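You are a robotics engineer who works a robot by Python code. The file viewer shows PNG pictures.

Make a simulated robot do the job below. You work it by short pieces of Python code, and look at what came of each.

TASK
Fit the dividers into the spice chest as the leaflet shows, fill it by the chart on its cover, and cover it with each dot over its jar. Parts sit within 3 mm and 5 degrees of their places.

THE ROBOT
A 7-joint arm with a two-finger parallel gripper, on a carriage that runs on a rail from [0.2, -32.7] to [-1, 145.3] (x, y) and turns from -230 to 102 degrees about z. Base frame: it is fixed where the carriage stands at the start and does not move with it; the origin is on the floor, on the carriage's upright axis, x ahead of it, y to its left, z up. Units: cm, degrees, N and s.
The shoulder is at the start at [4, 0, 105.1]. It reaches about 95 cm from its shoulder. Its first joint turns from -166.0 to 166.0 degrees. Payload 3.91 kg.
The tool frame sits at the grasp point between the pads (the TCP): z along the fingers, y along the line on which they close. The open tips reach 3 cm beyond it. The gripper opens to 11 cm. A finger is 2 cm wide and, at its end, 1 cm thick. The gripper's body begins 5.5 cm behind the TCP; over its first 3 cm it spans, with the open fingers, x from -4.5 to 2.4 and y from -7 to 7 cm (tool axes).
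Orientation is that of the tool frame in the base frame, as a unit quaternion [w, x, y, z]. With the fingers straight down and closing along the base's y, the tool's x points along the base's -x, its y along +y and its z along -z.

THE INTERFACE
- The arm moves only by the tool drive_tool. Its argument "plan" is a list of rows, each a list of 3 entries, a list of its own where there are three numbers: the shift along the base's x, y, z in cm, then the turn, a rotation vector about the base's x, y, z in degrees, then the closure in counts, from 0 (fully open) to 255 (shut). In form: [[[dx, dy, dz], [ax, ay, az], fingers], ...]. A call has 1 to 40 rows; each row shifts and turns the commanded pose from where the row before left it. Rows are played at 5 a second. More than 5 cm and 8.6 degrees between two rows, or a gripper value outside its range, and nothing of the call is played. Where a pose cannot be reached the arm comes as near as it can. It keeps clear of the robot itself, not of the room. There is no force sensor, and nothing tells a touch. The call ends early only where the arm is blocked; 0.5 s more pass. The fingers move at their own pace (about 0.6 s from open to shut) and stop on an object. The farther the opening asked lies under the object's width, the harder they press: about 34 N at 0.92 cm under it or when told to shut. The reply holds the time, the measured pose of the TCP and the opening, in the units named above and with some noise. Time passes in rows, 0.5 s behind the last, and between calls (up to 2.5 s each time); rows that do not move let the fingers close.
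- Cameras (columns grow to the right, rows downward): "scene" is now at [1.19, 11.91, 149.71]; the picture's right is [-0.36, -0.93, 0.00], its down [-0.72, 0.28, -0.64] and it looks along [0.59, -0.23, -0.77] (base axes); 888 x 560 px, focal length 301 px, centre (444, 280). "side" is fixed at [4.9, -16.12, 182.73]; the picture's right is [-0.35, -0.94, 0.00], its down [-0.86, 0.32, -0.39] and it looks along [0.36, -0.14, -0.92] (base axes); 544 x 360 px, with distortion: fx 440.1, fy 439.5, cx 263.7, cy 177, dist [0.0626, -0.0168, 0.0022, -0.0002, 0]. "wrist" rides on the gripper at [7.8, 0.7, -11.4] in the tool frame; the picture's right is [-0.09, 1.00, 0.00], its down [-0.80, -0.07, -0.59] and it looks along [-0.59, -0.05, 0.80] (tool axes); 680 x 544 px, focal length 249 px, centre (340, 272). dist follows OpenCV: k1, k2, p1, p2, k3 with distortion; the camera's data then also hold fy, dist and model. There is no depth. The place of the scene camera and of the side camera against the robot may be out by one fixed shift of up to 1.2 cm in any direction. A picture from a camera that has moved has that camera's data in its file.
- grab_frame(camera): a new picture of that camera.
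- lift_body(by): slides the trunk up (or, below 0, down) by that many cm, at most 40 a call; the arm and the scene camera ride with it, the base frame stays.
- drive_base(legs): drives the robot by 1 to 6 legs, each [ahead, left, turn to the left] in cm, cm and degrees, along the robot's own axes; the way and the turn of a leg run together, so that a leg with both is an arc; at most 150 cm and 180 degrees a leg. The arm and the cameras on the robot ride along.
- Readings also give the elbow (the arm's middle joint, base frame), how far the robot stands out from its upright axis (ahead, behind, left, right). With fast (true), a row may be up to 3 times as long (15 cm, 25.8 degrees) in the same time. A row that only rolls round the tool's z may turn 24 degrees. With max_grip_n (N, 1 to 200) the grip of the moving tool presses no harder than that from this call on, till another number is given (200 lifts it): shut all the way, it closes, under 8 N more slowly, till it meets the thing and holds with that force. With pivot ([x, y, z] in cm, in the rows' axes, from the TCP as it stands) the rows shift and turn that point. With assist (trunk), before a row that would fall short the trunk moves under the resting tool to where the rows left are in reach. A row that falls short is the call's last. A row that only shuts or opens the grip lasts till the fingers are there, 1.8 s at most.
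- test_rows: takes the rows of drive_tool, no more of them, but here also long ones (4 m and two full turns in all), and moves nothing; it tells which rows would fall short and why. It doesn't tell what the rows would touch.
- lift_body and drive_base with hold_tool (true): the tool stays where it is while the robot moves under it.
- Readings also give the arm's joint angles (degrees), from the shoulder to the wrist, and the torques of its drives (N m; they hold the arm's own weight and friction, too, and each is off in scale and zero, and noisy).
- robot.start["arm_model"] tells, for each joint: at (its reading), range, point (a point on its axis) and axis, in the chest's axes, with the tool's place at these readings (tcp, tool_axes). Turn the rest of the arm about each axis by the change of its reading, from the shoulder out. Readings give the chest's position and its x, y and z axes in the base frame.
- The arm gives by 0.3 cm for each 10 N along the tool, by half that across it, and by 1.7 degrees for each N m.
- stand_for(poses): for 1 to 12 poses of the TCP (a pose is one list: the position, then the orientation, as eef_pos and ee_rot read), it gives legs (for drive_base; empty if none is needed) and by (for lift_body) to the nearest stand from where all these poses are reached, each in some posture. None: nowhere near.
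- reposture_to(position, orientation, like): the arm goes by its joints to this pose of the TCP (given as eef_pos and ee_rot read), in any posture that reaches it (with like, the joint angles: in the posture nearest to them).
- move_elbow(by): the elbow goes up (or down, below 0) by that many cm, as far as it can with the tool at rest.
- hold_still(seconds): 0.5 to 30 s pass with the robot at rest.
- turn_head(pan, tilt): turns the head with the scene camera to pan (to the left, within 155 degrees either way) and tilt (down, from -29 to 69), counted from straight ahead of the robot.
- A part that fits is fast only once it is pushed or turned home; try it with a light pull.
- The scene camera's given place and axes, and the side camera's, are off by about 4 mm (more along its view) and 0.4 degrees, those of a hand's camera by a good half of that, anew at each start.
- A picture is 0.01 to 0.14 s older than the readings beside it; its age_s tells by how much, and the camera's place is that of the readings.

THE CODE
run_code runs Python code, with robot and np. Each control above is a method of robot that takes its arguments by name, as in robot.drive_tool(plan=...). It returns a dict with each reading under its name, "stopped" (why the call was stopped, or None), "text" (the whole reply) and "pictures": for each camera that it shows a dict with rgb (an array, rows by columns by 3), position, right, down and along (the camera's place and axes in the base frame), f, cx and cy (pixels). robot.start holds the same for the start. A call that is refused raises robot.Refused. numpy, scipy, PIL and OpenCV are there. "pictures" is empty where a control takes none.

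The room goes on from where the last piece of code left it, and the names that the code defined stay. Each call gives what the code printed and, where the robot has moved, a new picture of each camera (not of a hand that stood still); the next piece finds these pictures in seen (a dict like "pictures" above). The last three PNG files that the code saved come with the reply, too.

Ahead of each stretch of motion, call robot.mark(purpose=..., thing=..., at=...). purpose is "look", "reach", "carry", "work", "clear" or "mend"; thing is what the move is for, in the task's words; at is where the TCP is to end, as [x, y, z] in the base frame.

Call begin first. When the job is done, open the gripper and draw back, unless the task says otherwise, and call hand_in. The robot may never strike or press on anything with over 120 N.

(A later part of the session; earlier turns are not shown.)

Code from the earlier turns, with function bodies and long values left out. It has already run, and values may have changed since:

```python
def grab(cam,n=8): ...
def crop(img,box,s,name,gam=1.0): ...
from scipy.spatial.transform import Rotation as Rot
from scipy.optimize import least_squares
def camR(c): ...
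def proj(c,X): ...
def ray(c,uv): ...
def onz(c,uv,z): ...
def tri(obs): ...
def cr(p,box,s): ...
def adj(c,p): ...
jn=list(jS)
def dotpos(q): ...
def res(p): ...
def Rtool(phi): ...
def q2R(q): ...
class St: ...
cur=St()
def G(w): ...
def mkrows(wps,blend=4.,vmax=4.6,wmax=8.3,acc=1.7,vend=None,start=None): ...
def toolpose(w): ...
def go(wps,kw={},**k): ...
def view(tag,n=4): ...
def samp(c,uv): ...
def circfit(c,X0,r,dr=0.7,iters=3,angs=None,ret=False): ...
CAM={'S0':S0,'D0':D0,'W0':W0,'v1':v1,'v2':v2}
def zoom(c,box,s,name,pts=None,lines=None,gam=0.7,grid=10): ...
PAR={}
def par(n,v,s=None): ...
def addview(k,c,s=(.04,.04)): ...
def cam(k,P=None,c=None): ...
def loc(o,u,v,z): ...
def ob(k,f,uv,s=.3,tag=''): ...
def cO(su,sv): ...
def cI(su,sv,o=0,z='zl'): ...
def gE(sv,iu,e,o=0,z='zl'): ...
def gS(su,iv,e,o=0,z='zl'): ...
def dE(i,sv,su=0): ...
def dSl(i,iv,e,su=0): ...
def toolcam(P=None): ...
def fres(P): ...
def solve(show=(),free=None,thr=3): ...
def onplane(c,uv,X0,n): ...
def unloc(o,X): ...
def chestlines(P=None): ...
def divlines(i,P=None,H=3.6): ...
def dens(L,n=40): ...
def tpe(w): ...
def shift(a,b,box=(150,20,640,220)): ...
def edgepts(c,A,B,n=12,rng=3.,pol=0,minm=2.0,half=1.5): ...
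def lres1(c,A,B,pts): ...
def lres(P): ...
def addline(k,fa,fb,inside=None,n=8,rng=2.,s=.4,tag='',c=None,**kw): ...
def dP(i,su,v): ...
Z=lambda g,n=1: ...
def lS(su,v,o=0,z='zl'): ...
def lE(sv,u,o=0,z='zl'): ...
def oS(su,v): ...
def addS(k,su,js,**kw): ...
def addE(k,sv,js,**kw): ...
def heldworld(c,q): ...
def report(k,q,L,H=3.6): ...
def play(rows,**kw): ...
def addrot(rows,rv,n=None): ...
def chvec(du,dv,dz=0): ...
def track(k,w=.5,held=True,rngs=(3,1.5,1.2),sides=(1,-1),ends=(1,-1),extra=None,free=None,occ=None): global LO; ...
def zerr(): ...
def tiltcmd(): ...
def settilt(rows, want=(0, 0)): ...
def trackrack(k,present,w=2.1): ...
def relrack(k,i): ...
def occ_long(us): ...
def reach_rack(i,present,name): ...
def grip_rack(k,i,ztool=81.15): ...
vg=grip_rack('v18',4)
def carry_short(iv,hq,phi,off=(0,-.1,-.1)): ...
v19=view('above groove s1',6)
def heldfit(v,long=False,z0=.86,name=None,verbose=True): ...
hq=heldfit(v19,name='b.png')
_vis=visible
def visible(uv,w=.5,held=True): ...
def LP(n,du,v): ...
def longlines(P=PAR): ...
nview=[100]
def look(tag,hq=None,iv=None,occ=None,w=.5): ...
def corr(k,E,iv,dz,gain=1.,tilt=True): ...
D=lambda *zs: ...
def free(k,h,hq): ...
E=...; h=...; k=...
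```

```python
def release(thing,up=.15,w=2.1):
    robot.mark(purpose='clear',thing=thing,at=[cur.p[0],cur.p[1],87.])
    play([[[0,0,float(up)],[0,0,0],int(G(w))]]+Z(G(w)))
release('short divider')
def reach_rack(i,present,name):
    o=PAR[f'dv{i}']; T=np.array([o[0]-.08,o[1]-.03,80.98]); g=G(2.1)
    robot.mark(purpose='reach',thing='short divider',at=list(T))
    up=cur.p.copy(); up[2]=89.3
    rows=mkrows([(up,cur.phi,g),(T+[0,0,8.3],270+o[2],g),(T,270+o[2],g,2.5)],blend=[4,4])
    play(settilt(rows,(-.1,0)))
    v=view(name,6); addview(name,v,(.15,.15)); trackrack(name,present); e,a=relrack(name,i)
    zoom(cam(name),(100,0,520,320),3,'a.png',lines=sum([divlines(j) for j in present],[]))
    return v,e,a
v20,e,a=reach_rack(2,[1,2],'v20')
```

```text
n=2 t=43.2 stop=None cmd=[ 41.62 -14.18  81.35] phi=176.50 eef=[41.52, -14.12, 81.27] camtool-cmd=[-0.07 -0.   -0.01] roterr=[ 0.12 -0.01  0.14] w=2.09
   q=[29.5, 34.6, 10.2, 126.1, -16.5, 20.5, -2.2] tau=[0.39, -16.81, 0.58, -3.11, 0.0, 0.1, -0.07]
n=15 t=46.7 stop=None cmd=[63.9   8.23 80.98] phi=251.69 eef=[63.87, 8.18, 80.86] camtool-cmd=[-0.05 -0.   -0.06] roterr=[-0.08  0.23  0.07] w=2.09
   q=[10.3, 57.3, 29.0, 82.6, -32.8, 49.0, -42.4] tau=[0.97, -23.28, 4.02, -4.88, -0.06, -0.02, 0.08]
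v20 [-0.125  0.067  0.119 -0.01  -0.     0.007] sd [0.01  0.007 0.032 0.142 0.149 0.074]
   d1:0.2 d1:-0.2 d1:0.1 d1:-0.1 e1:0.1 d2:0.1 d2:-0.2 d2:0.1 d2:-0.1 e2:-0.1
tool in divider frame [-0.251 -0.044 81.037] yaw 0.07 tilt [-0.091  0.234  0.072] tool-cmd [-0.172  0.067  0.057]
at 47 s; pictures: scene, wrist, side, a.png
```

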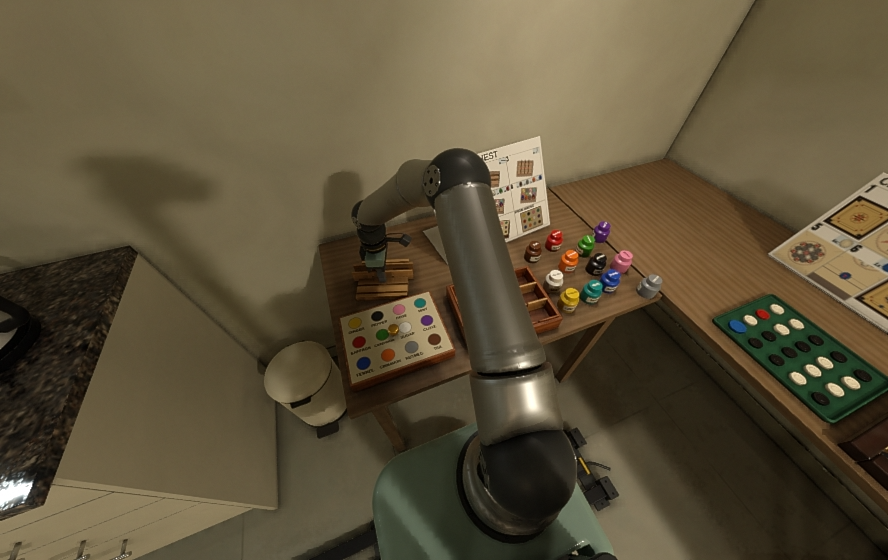

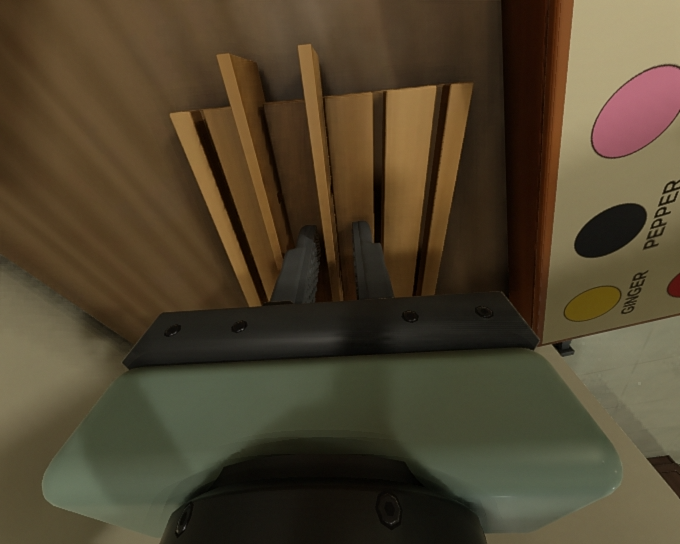

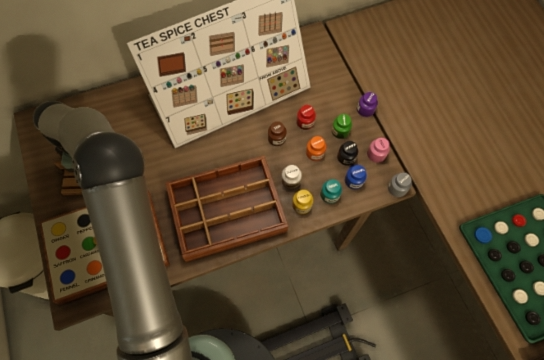

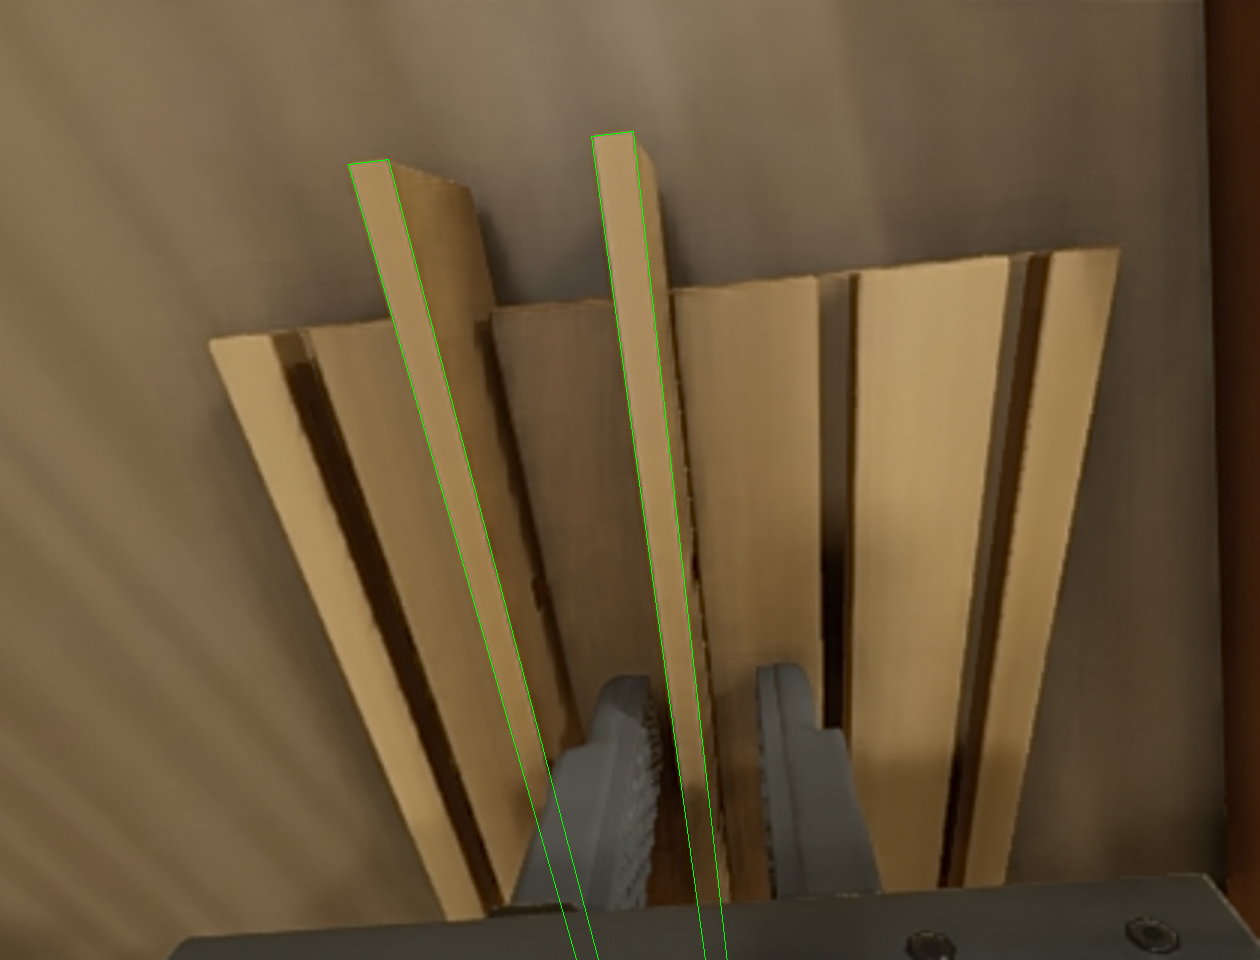

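```python
def grip_rack(k,i):
    e,a=relrack(k,i); d=loc([0,0,PAR[f'dv{i}'][2]],-e[0]*.9,-e[1],0)
    play([[list(map(float,d)),[0,0,float(-a)],int(G(2.1))]]+Z(255))
    return view('gripped'),e[2]-PAR['dz'][0]
vg,z0=grip_rack('v20',2)
hq=heldfit(vg,z0=z0)
def carry_short(iv,hq,phi,off=(0.0,-.07,-.08)):
    ch=PAR['chest']; T=loc(ch,hq[0],6.0*iv,81.3+3.65+hq[2])+off
    robot.mark(purpose='carry',thing='short divider',at=[T[0],T[1],81.5])
    p0=cur.p.copy()
    rows=mkrows([(p0+[0,0,2.5],cur.phi,255,1.6),(p0+[0,0,9],cur.phi,255),(T+[0,0,5],phi,255),(T,phi,255,2.)],blend=[.5,3.5,3.])
    play(settilt(rows,(.2,0))+Z(255))
carry_short(0,hq,176.5)
k,h,E=look('s2 above',hq)
zoom(cam(k),(80,0,620,320),2.5,'a.png',lines=chestlines())
```

```text
tool in divider frame [-0.251 -0.044 81.037] yaw 0.07 tilt [-0.091  0.234  0.072] tool-cmd [-0.172  0.067  0.057]
n=2 t=47.3 stop=None cmd=[64.12  8.2  80.98] phi=251.61 eef=[64.04, 8.14, 80.93] camtool-cmd=[0.07 0.08 0.14] roterr=[-0.2  -0.05  0.09] w=0.43
   q=[10.2, 57.2, 28.9, 82.5, -32.9, 48.8, -42.3] tau=[0.34, -23.08, 4.47, -5.55, 0.0, 0.03, 0.06]
held [-0.007 -0.005 -0.041  0.239] [(14, 0.08), (13, 0.17), (14, 0.1), (14, 0.14), (4, 0.19)]
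n=16 t=50.8 stop=None cmd=[ 41.12 -20.13  85.63] phi=176.50 eef=[41.05, -20.04, 85.77] camtool-cmd=[-0.04 -0.09  0.07] roterr=[-0.01  0.03  0.03] w=0.43
   q=[39.6, 30.2, 13.1, 122.6, -13.7, 28.6, -12.6] tau=[0.15, -16.29, 0.84, -4.08, -0.04, -0.06, 0.02]
v106 [-0.009  0.245  0.016  0.024 -0.041 -0.039] sd [0.008 0.02  0.007 0.085 0.072 0.029]
   S-1,0:0.2 S-1,1:-0.3 S-1,2:-0.2 S-1,3:0.2 g-1,-1,-1:-0.4 g-1,-1,1:0.2 g-1,1,-1:-0.9 g-1,1,1:0.3 E1,0:0.0 E1,1:0.0 E1,2:0.1 h1,-1,-1:-0.4 h1,-1,1:0.6 h1,1,1:0.6 E-1,0:-0.1 E-1,1:-0.1 E-1,2:0.0 h-1,-1,-1:0.7 h-1,-1,1:-0.5 h-1,1,-1:-1.1 h-1,1,1:-0.2
held [-0.01  -0.016 -0.118  0.24 ] [(11, 0.31), (14, 0.14), (14, 0.11), (14, 0.11), (4, 0.12)]
bottom edge in chest frame
 [[-9.085  0.066 81.307]
 [-0.045  0.067 81.309]
 [ 8.995  0.069 81.311]] 
 tool-cmd [-0.044  0.154  0.089] [ 0.018 -0.014 -0.008]
at 51 s; pictures: scene, wrist, side, a.png
```

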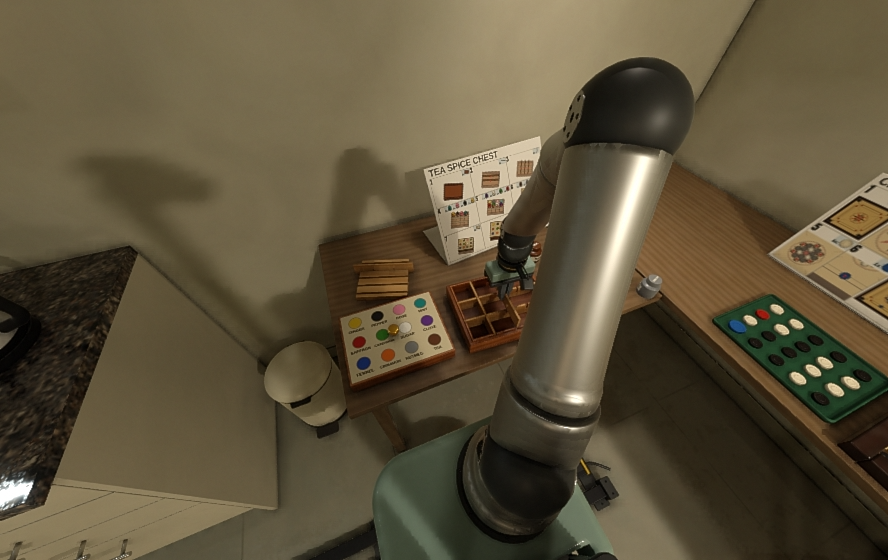

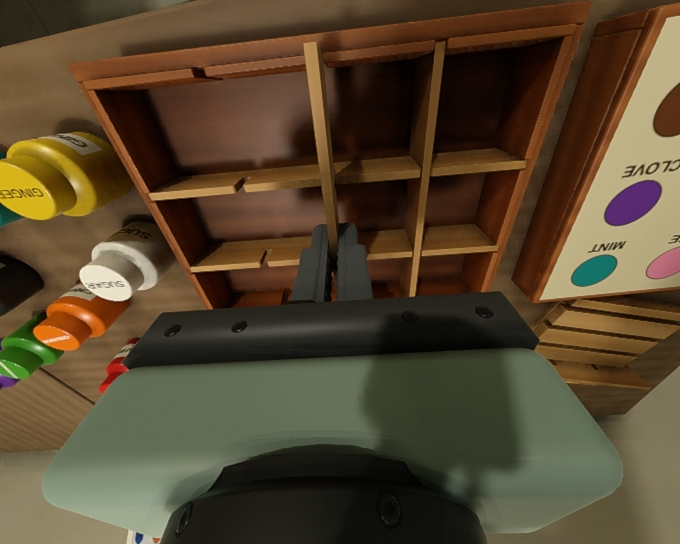

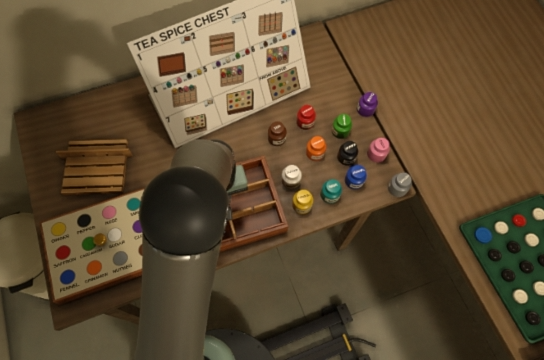

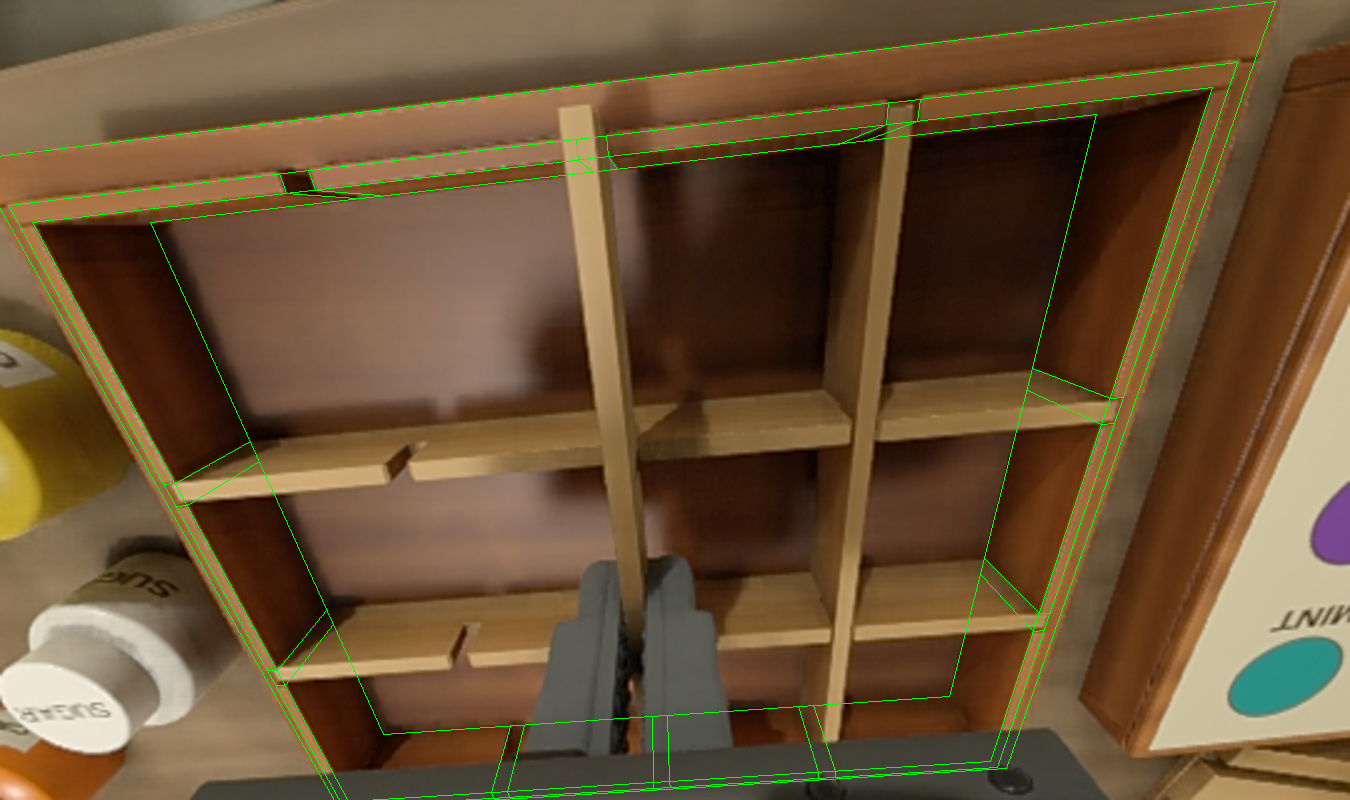

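```python
def insert_short(k,E,iv,hq):
    robot.mark(purpose='work',thing='short divider',at=[cur.p[0],cur.p[1],81.45])
    play([corr(k,E,iv,-.25,.9,False)]+D(.3,.35)); k,h,E=look('in',hq)
    if not free(k,h,hq): return False,k,E
    play([corr(k,E,iv,-.4,.8,False)]+D(.5,.5,.45)); k,h,E=look('mid',hq)
    if not free(k,h,hq): return False,k,E
    dz=E[1,2]-76.98+.2
    play([corr(k,E,iv,-dz*.35,.5,False)]+D(dz*.35,dz*.3)); k,h,E=look('home',hq)
    return E[1,2]<77.1,k,E
ok,k,E=insert_short(k,E,0,hq); print(ok)
```

```text
n=3 t=51.6 stop=None cmd=[ 41.16 -20.19  84.73] phi=176.49 eef=[41.13, -20.02, 84.78] camtool-cmd=[-0.02  0.05  0.16] roterr=[-0.01  0.05  0.1 ] w=0.43
   q=[39.1, 31.4, 12.6, 122.5, -14.2, 27.5, -12.3] tau=[0.08, -16.56, 1.16, -3.73, -0.06, 0.0, 0.0]
v107 [ 0.036  0.14  -0.04   0.019 -0.024 -0.018] sd [0.007 0.016 0.007 0.071 0.066 0.03 ]
   S-1,0:0.3 S-1,1:-0.4 S-1,2:-0.1 S-1,3:0.2 g-1,-1,-1:-0.5 g-1,-1,1:0.2 g-1,1,-1:-1.0 g-1,1,1:0.1 E1,0:-0.0 E1,1:0.0 E1,2:0.1 h1,-1,-1:-0.6 h1,-1,1:0.7 h1,1,1:0.2 E-1,0:-0.1 E-1,1:-0.1 E-1,2:0.0 h-1,-1,-1:0.6 h-1,-1,1:-0.4 h-1,1,-1:-0.6 h-1,1,1:-0.2
held [-0.01  -0.016 -0.041  0.241] [(12, 0.19), (14, 0.11), (14, 0.13), (14, 0.08), (4, 0.09)]
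bottom edge in chest frame
 [[-8.994  0.041 80.444]
 [ 0.046  0.042 80.44 ]
 [ 9.086  0.044 80.437]] 
 tool-cmd [0.011 0.188 0.12 ] [0.006 0.021 0.078]
n=4 t=52.7 stop=None cmd=[ 41.12 -20.22  82.88] phi=176.48 eef=[41.04, -20.13, 83.05] camtool-cmd=[0.09 0.11 0.13] roterr=[0.08 0.06 0.09] w=0.43
   q=[38.3, 33.8, 11.4, 122.6, -15.0, 25.0, -11.6] tau=[-0.19, -17.26, 0.27, -3.36, -0.05, 0.01, -0.02]
v108 [-0.137  0.094  0.031 -0.05  -0.049 -0.021] sd [0.005 0.013 0.007 0.06  0.066 0.026]
   S-1,0:0.2 S-1,1:-0.4 S-1,2:-0.1 S-1,3:0.2 g-1,-1,-1:-0.3 g-1,-1,1:0.0 g-1,1,-1:-1.1 g-1,1,1:0.2 E1,0:-0.0 E1,1:0.1 E1,2:0.2 h1,-1,-1:-0.7 h1,-1,1:0.6 h1,1,1:0.3 E-1,0:-0.1 E-1,1:-0.1 E-1,2:-0.0 h-1,-1,-1:0.8 h-1,-1,1:-0.5 h-1,1,-1:-0.7 h-1,1,1:-0.2
held [-0.008 -0.019 -0.027  0.242] [(14, 0.13), (14, 0.1), (14, 0.1), (14, 0.08), (4, 0.09)]
bottom edge in chest frame
 [[-9.088  0.021 78.63 ]
 [-0.048  0.017 78.628]
 [ 8.992  0.013 78.627]] 
 tool-cmd [-0.045  0.201  0.158] [0.034 0.007 0.064]
n=3 t=53.6 stop=None cmd=[ 41.15 -20.23  81.04] phi=176.50 eef=[41.2, -20.1, 81.35] camtool-cmd=[0.15 0.06 0.41] roterr=[ 0.   -0.04  0.01] w=0.43
   q=[37.2, 36.0, 10.3, 122.2, -15.7, 23.1, -10.9] tau=[0.39, -13.92, 1.19, -2.48, 0.15, -0.23, 0.03]
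v109 [-0.133  0.173  0.043 -0.086  0.021  0.056] sd [0.004 0.01  0.006 0.05  0.063 0.027]
   S-1,0:0.3 S-1,1:-0.5 S-1,2:0.0 S-1,3:0.2 g-1,-1,-1:-0.2 g-1,-1,1:0.3 g-1,0,-1:-0.3 g-1,1,-1:-1.1 g-1,1,1:0.3 E1,0:-0.1 E1,1:0.0 h1,-1,-1:-0.6 h1,-1,1:0.4 E-1,0:-0.1 E-1,1:0.0 h-1,-1,-1:0.5 h-1,-1,1:-0.6
held [-0.005 -0.02  -0.04   0.241] [(14, 0.17), (14, 0.12), (14, 0.12), (14, 0.08), (4, 0.06)]
bottom edge in chest frame
 [[-9.009  0.036 77.071]
 [ 0.031  0.036 77.074]
 [ 9.071  0.037 77.078]] 
 tool-cmd [0.013 0.235 0.452] [-0.085 -0.017  0.069]
True
at 54 s; pictures: scene, wrist, side
```

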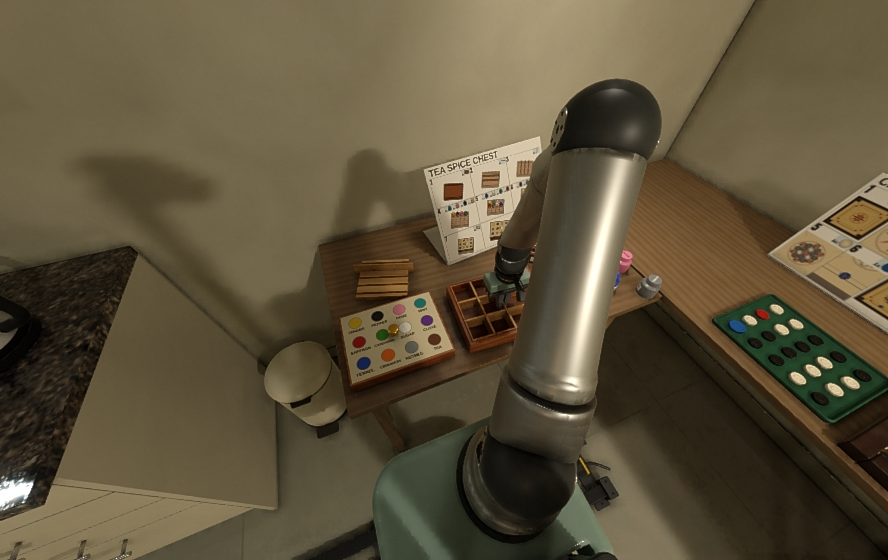

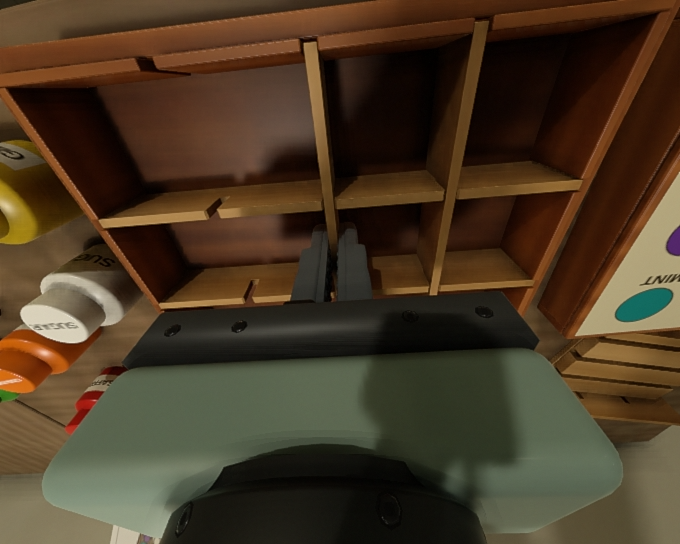

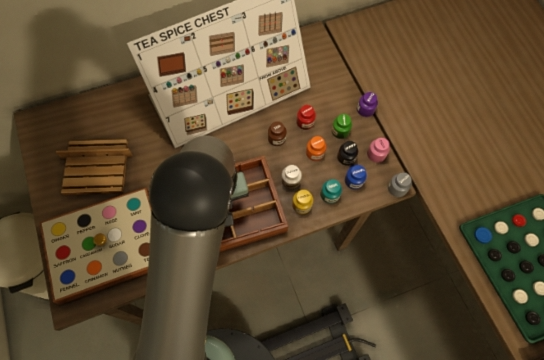

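```python
release('short divider',.3)
PAR['dv1_']=PAR['dv1'].copy(); del PAR['dv1_']
o=PAR['dv1']; T=np.array([o[0]+.05,o[1]-.07,81.0]); g=G(2.1)
robot.mark(purpose='reach',thing='short divider',at=list(T))
up=cur.p.copy(); up[2]=89.3
rows=mkrows([(up,cur.phi,g),(T+[0,0,8.3],270+o[2]-.05,g),(T,270+o[2]-.05,g,2.5)],blend=[4,4])
play(settilt(rows,(0,-.1)))
v21=view('v21',6); addview('v21',v21,(.08,.12)); trackrack('v21',[1]); e,a=relrack('v21',1)
zoom(cam('v21'),(100,0,520,320),3,'a.png',lines=divlines(1))
```

```text
n=2 t=54.3 stop=None cmd=[ 41.15 -20.23  81.34] phi=176.50 eef=[41.2, -20.3, 81.36] camtool-cmd=[0.06 0.02 0.21] roterr=[ 0.01 -0.01  0.07] w=2.12
   q=[37.4, 35.9, 10.4, 122.2, -15.6, 23.1, -11.1] tau=[0.24, -16.99, 0.55, -3.41, 0.03, 0.17, -0.02]
n=15 t=57.6 stop=None cmd=[66.85  7.25 81.  ] phi=251.68 eef=[66.64, 7.61, 81.04] camtool-cmd=[-0.14  0.29  0.04] roterr=[ 0.36 -0.18  0.26] w=2.12
   q=[10.1, 60.2, 28.9, 75.6, -31.9, 51.9, -45.8] tau=[0.91, -24.47, 3.62, -5.31, -0.08, -0.05, 0.03]
v21 [-0.16  -0.013  0.109 -0.017  0.004 -0.008] sd [0.015 0.029 0.197 0.121 0.12  0.096]
   d1:0.3 d1:-0.3 d1:0.2 d1:-0.1 e1:-0.0
tool in divider frame [-0.301  0.119 81.154] yaw 0.2 tilt [ 0.338 -0.175  0.253] tool-cmd [-0.299  0.277  0.154]
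at 58 s; pictures: scene, wrist, side, a.png
```

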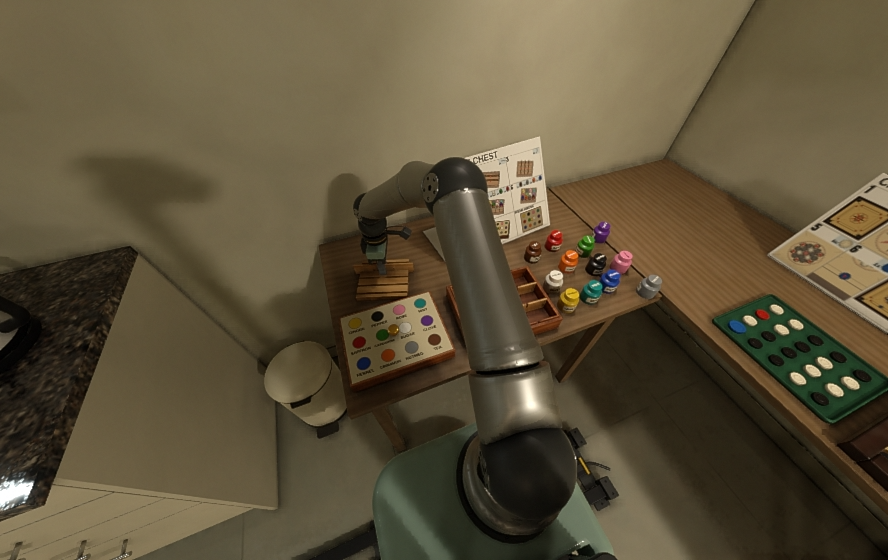

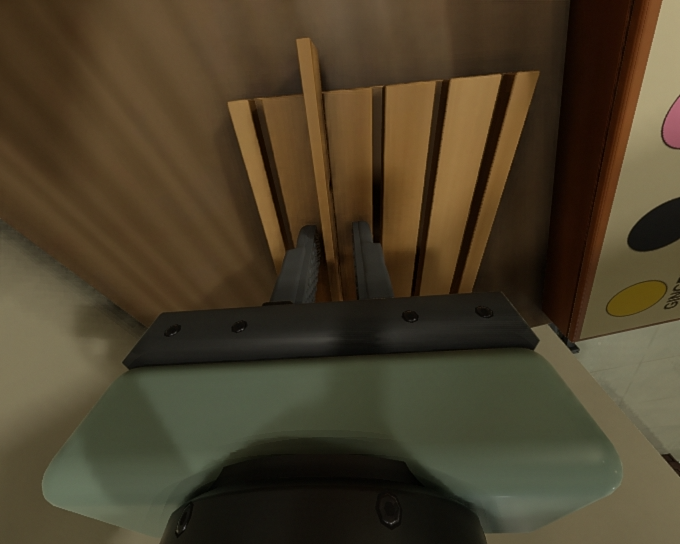

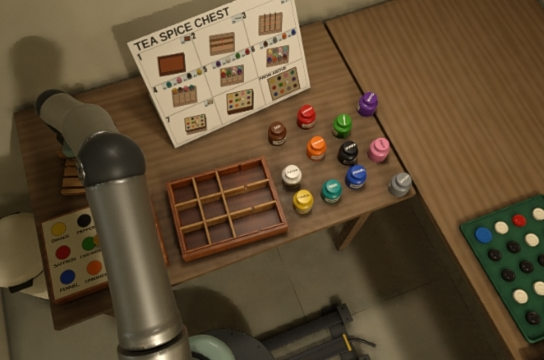

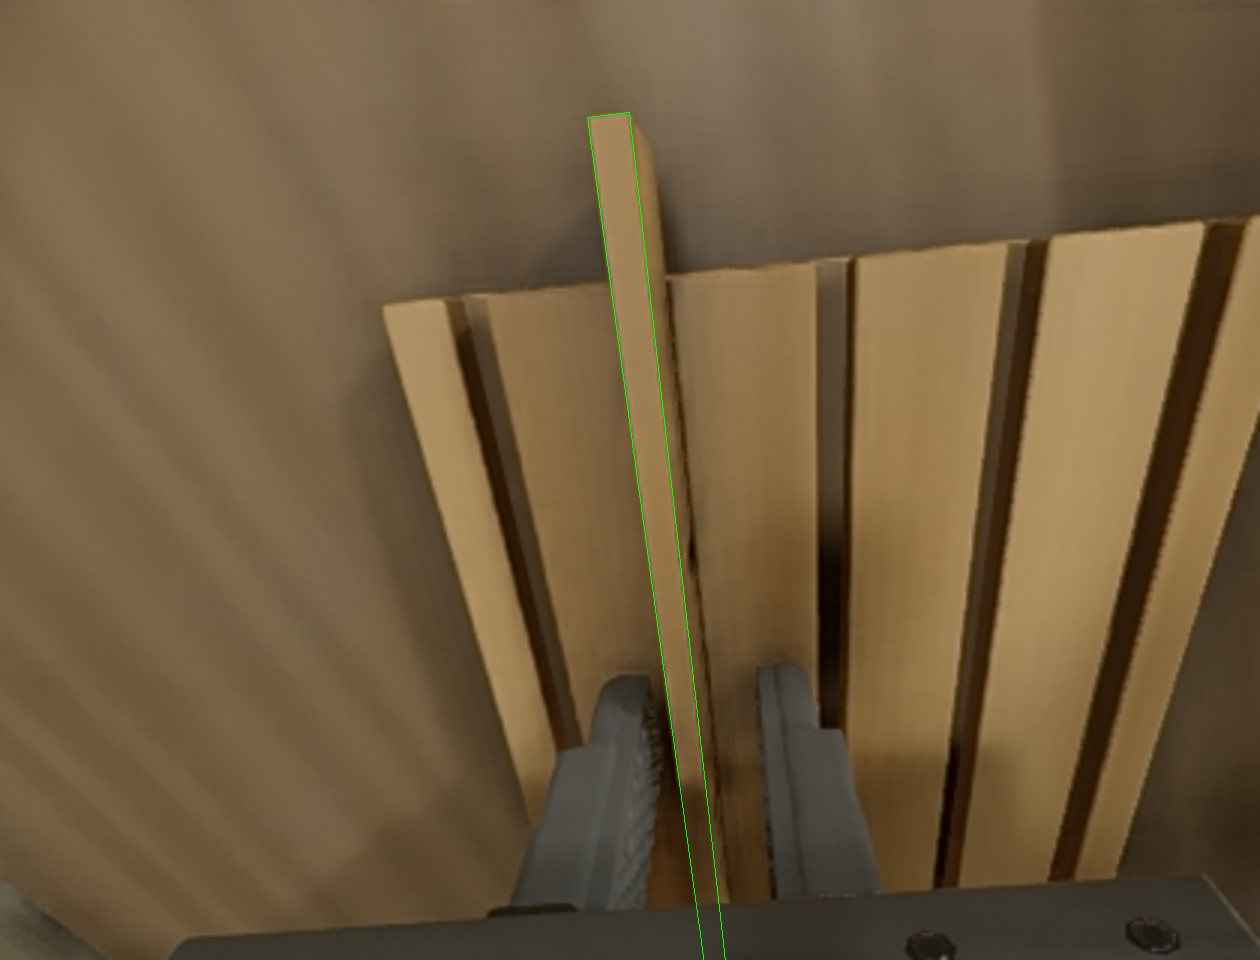

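```python
robot.hold_still(seconds=.5)
v21=view('v21',6); addview('v21',v21,(.08,.12)); trackrack('v21',[1]); print(tpe(v21))
vg,z0=grip_rack('v21',1)
z0=min(z0,.86)
hq=heldfit(vg,z0=z0)
carry_short(-1,hq,176.48,off=(0.02,-.16,-.1))
k,h,E=look('s3 above',hq)
zoom(cam(k),(140,0,680,320),2.5,'a.png',lines=chestlines())
```

```text
v21 [-0.162 -0.023  0.112 -0.017  0.004 -0.013] sd [0.017 0.03  0.211 0.121 0.12  0.1  ]
   d1:0.3 d1:-0.3 d1:0.2 d1:-0.1 e1:-0.0
(array([-0.157,  0.245,  0.065]), array([ 0.35 , -0.197,  0.199]))
tool in divider frame [-0.303  0.06  81.177] yaw 0.14 tilt [ 0.333 -0.194  0.185] tool-cmd [-0.319  0.222  0.177]
n=2 t=58.7 stop=None cmd=[67.09  7.11 81.  ] phi=251.54 eef=[66.91, 7.27, 80.9] camtool-cmd=[-0.18  0.08 -0.  ] roterr=[ 0.23 -0.12  0.2 ] w=0.4
   q=[10.2, 60.6, 28.9, 75.0, -31.8, 52.1, -46.1] tau=[0.0, -24.33, 3.92, -5.02, -0.05, -0.01, 0.07]
held [-0.017 -0.01  -0.062  0.239] [(14, 0.11), (12, 0.15), (14, 0.13), (14, 0.13), (4, 0.16)]
n=16 t=62.1 stop=None cmd=[ 40.78 -26.21  85.71] phi=176.48 eef=[40.59, -26.2, 85.53] camtool-cmd=[-0.14 -0.08 -0.15] roterr=[-0.16  0.01  0.14] w=0.4
   q=[47.5, 33.0, 14.4, 117.2, -15.2, 31.5, -18.9] tau=[-0.22, -16.54, 0.8, -4.04, -0.14, -0.04, 0.04]
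v110 [-0.009  0.19  -0.01  -0.035 -0.048  0.064] sd [0.012 0.021 0.032 0.152 0.131 0.033]
   S-1,0:0.1 S-1,1:0.0 S-1,2:-0.1 S-1,3:0.0 g-1,0,-1:0.3 E-1,0:-0.0 E-1,1:0.0 E-1,2:0.1 h-1,-1,1:0.1 h-1,1,-1:-0.8 h-1,1,1:0.6
held [-0.023 -0.03  -0.118  0.24 ] [(9, 0.26), (14, 0.14), (14, 0.15), (14, 0.13), (4, 0.09)]
bottom edge in chest frame
 [[-9.159 -6.135 81.034]
 [-0.119 -6.103 81.042]
 [ 8.921 -6.072 81.05 ]] 
 tool-cmd [-0.153  0.11  -0.158] [-0.194 -0.041  0.203]
at 62 s; pictures: scene, wrist, side, a.png
```

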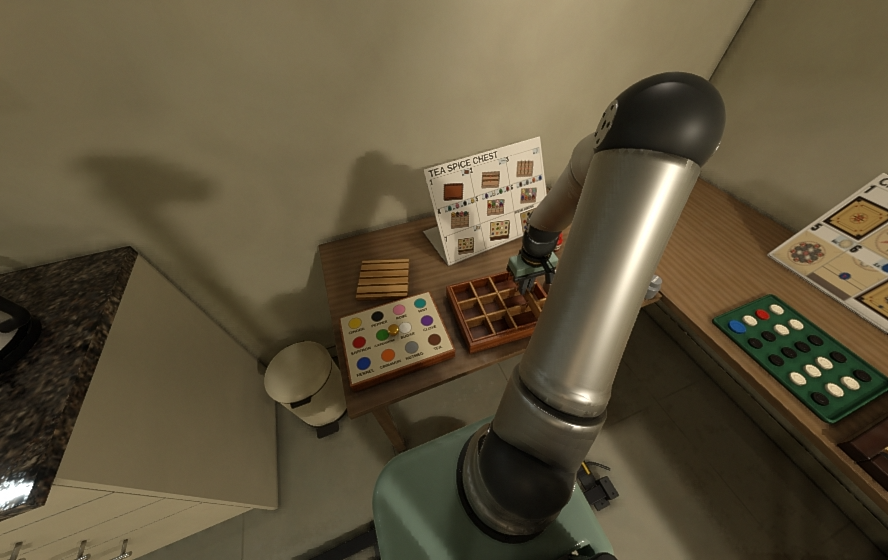

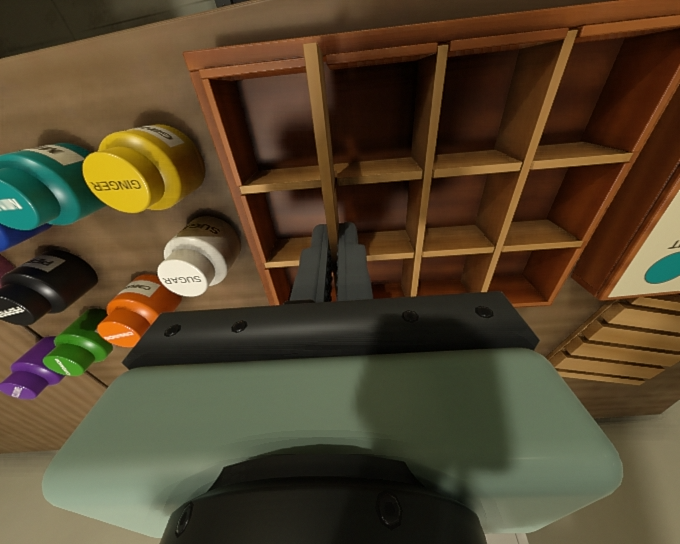

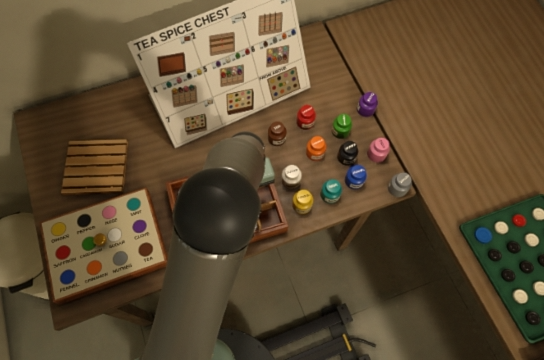

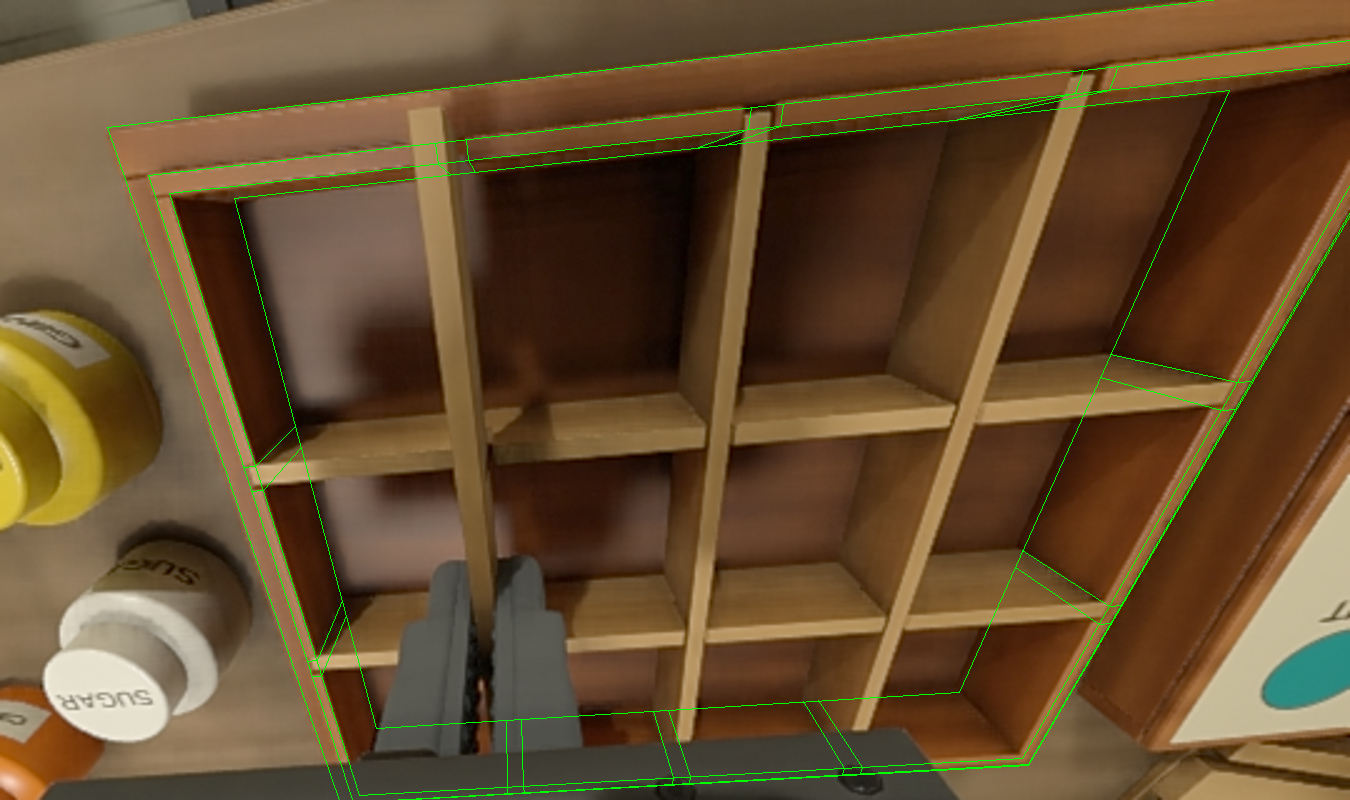

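```python
PAR[k][2]=.2
track(k,rngs=(6,4,2,1.2)); h=heldfit(CAM[k],z0=hq[2]); E=report(k,h,9.04,H=3.65)
zoom(cam(k),(140,0,680,320),2.5,'a.png',lines=chestlines()+longlines())
```

```text
v110 [0.008 0.231 0.124 0.131 0.046 0.057] sd [0.009 0.015 0.016 0.077 0.076 0.031]
   S-1,0:-0.0 S-1,1:0.0 S-1,2:-0.1 S-1,3:-0.0 g-1,0,1:-0.0 g-1,1,1:-0.0 E1,0:-0.0 E1,1:0.1 E1,2:0.1 h1,-1,-1:-0.9 h1,-1,1:0.3 h1,1,-1:1.2 h1,1,1:0.5 E-1,0:-0.0 E-1,1:-0.0 E-1,2:-0.1 h-1,-1,-1:1.0 h-1,-1,1:-0.5 h-1,1,1:-0.2
held [-0.023 -0.03  -0.118  0.24 ] [(9, 0.26), (14, 0.14), (14, 0.15), (14, 0.13), (4, 0.09)]
bottom edge in chest frame
 [[-9.153 -6.079 81.184]
 [-0.113 -6.048 81.176]
 [ 8.927 -6.018 81.168]] 
 tool-cmd [-0.136  0.151 -0.024] [-0.027  0.052  0.196]
at 62 s; pictures: a.png
```

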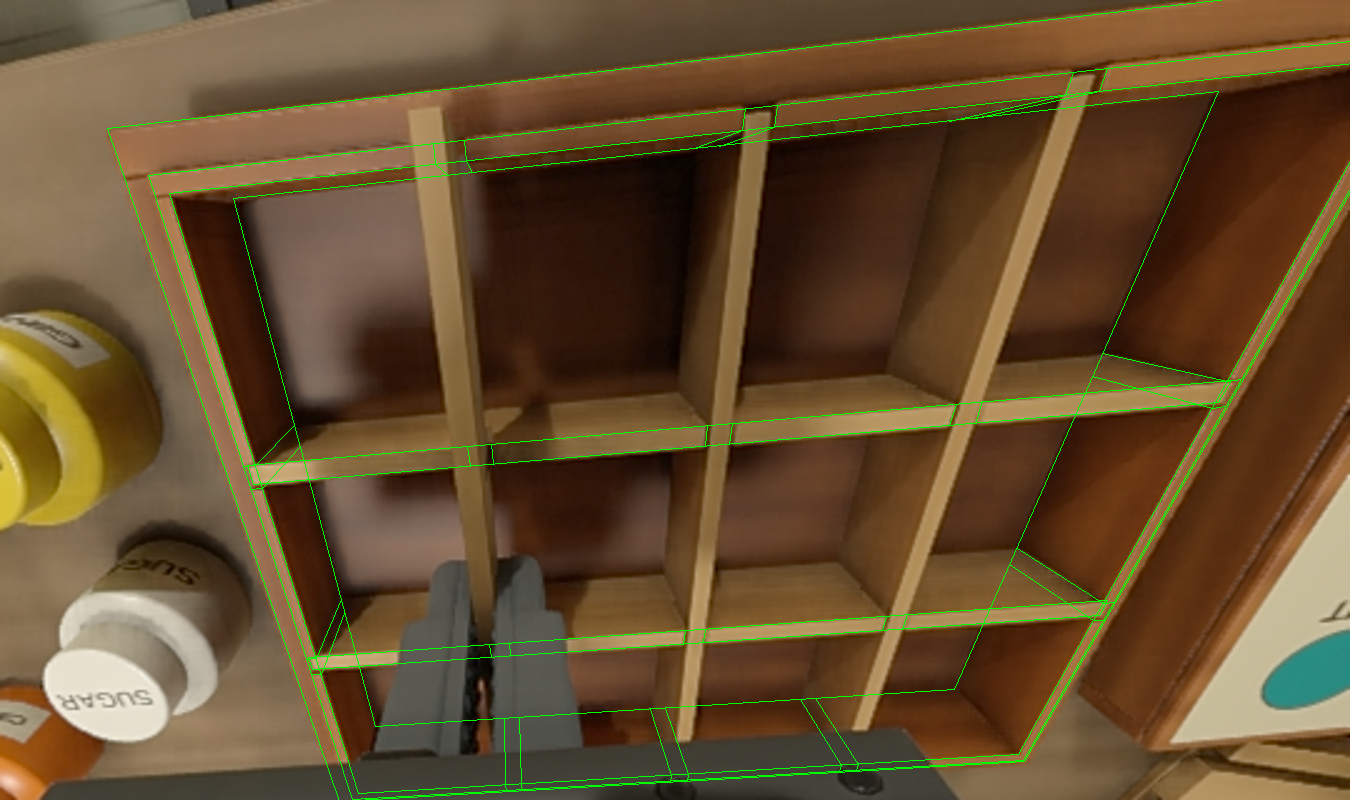

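```python
def look(tag,hq=None,iv=None,occ=None,w=.5):
    nview[0]+=1; k=f'v{nview[0]}'; v=view(tag,5); addview(k,v,(.12,.15)); PAR[k][:3]=[0,.12,.04]; track(k,occ=occ,w=w,rngs=(6,4,2,1.2))
    h=heldfit(v,z0=hq[2]); E=report(k,h,9.04,H=3.65); return k,h,E
ok,k,E=insert_short(k,E,-1,hq); print(ok)
```

```text
n=3 t=63.0 stop=None cmd=[ 40.88 -26.17  84.81] phi=176.31 eef=[40.9, -26.21, 84.73] camtool-cmd=[-0.02 -0.04 -0.07] roterr=[-0.11 -0.01  0.2 ] w=0.4
   q=[46.8, 34.2, 13.8, 117.0, -15.6, 30.5, -18.4] tau=[0.01, -17.17, 0.98, -4.0, -0.09, 0.04, 0.01]
v111 [-0.049  0.218  0.087  0.025  0.046  0.171] sd [0.008 0.014 0.015 0.074 0.074 0.029]
   S-1,0:0.0 S-1,1:-0.1 S-1,2:-0.3 S-1,3:0.2 g-1,0,-1:-0.9 g-1,0,1:0.2 g-1,1,1:0.0 E1,0:-0.1 E1,1:0.1 E1,2:0.1 h1,-1,-1:-0.7 h1,-1,1:0.3 h1,1,-1:1.1 h1,1,1:0.3 E-1,0:-0.0 E-1,1:-0.0 E-1,2:-0.0 h-1,-1,-1:1.0 h-1,-1,1:-0.5 h-1,1,1:-0.4
held [-0.02  -0.033 -0.06   0.241] [(11, 0.35), (14, 0.13), (14, 0.14), (14, 0.1), (4, 0.14)]
bottom edge in chest frame
 [[-8.985 -6.007 80.326]
 [ 0.055 -5.985 80.32 ]
 [ 9.095 -5.963 80.315]] 
 tool-cmd [-0.066  0.175  0.02 ] [-0.087  0.038  0.374]
n=4 t=64.2 stop=None cmd=[ 40.84 -26.18  82.96] phi=176.20 eef=[40.75, -26.18, 82.92] camtool-cmd=[-0.15  0.05  0.06] roterr=[-0.11  0.13  0.05] w=0.4
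   q=[45.7, 36.4, 12.6, 117.0, -16.3, 28.3, -17.4] tau=[-0.51, -17.17, 1.76, -3.49, 0.3, 0.1, 0.15]
v112 [ 0.122  0.163  0.038 -0.066  0.005  0.124] sd [0.006 0.011 0.012 0.063 0.076 0.029]
   S-1,0:-0.1 S-1,1:-0.1 S-1,2:0.0 S-1,3:0.0 g-1,0,-1:-0.8 g-1,0,1:0.1 g-1,1,1:0.1 E1,1:0.0 E1,2:0.2 h1,-1,1:0.4 h1,1,-1:-0.1 h1,1,1:0.3 E-1,0:-0.0 E-1,1:-0.0 E-1,2:-0.0 h-1,-1,-1:0.9 h-1,-1,1:-0.6 h-1,1,1:-0.1
held [-0.016 -0.031 -0.239  0.243] [(14, 0.24), (14, 0.12), (14, 0.16), (14, 0.1), (4, 0.12)]
bottom edge in chest frame
 [[-9.001 -5.963 78.573]
 [ 0.039 -5.961 78.553]
 [ 9.079 -5.96  78.533]] 
 tool-cmd [-0.024  0.213  0.103] [-0.18   0.136  0.177]
n=3 t=65.1 stop=None cmd=[ 40.82 -26.2   81.19] phi=176.19 eef=[40.77, -26.18, 81.27] camtool-cmd=[0.03 0.11 0.2 ] roterr=[-0.03 -0.22  0.  ] w=0.4
   q=[45.2, 38.4, 11.8, 117.0, -16.8, 25.9, -17.0] tau=[0.07, -15.92, 0.0, -3.3, -0.12, 0.38, 0.14]
v113 [-0.083  0.107  0.068 -0.165  0.075 -0.049] sd [0.004 0.01  0.013 0.071 0.114 0.035]
   S-1,0:0.0 S-1,1:0.0 S-1,2:-0.1 g-1,-1,-1:0.0 g-1,0,-1:-0.4 g-1,0,1:1.1 E1,1:0.0 h1,1,-1:0.2 E-1,0:-0.0 E-1,1:0.1 h-1,-1,-1:1.1 h-1,-1,1:-0.1
held [-0.013 -0.03  -0.229  0.244] [(14, 0.19), (14, 0.13), (14, 0.17), (14, 0.11), (4, 0.13)]
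bottom edge in chest frame
 [[-9.026 -5.944 76.924]
 [ 0.013 -5.98  76.949]
 [ 9.053 -6.016 76.974]] 
 tool-cmd [-0.049  0.215  0.272] [-0.197 -0.147 -0.044]
True
at 65 s; pictures: scene, wrist, side
```

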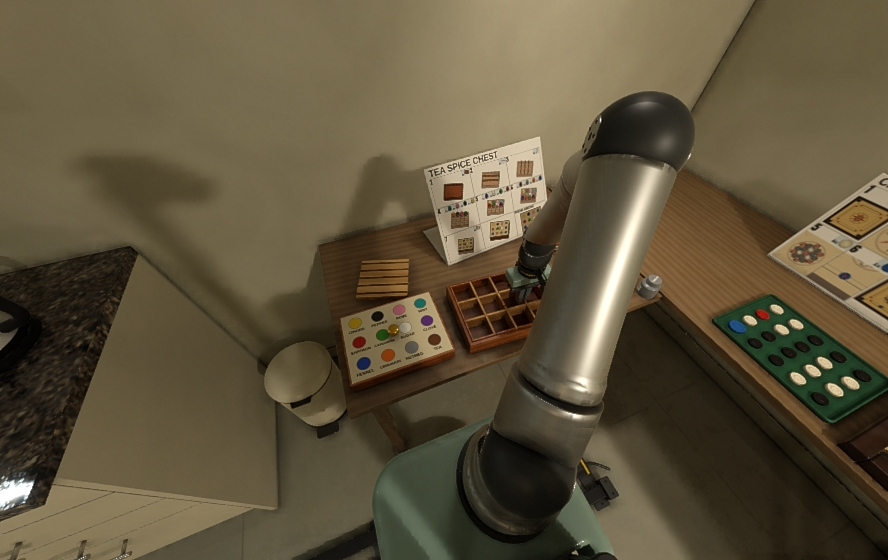

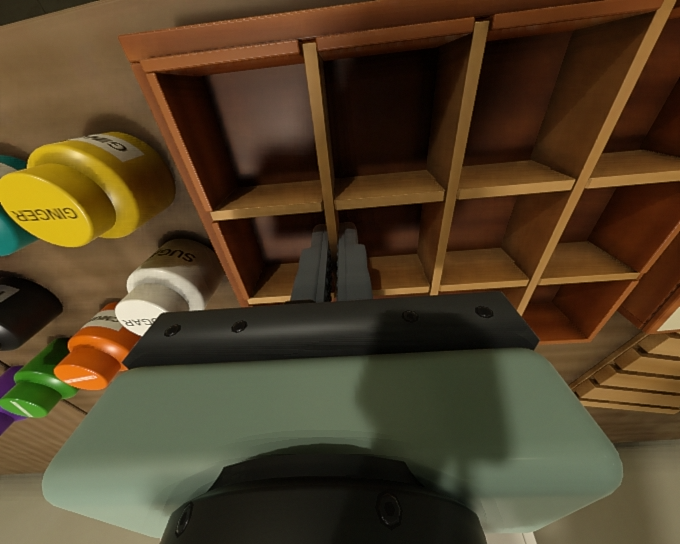

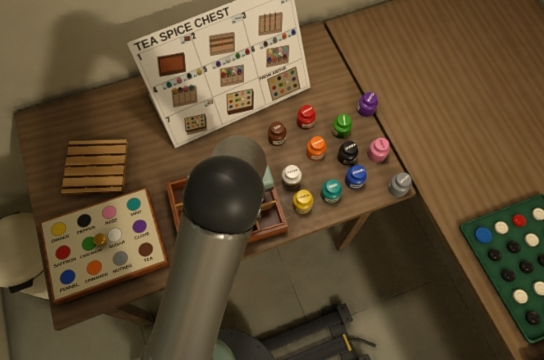

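```python
def ring(X,r,z=None,n=48):
    a=np.linspace(0,2*np.pi,n); return np.c_[X[0]+r*np.cos(a),X[1]+r*np.sin(a),np.full(n,X[2] if z is None else z)]
JZ=PAR['jarz'][0]
J={n:np.r_[PAR['j_'+n],JZ] for n in jn}; J['nutmeg']=onz(cam('D0'),cr((1078,696),(250,80),7),JZ)[0]
ls=[ring(J[n],1.75) for n in J]
zoom(cam('v110'),(0,110,260,410),4.5,'a.png',lines=ls,gam=.8); zoom(cam('v1'),(0,0,260,260),5,'b.png',lines=ls,gam=.8); zoom(cam('v113'),(0,110,260,440),4,'c.png',lines=ls,gam=.8)
```

```text
at 65 s; pictures: a.png, b.png, c.png
```

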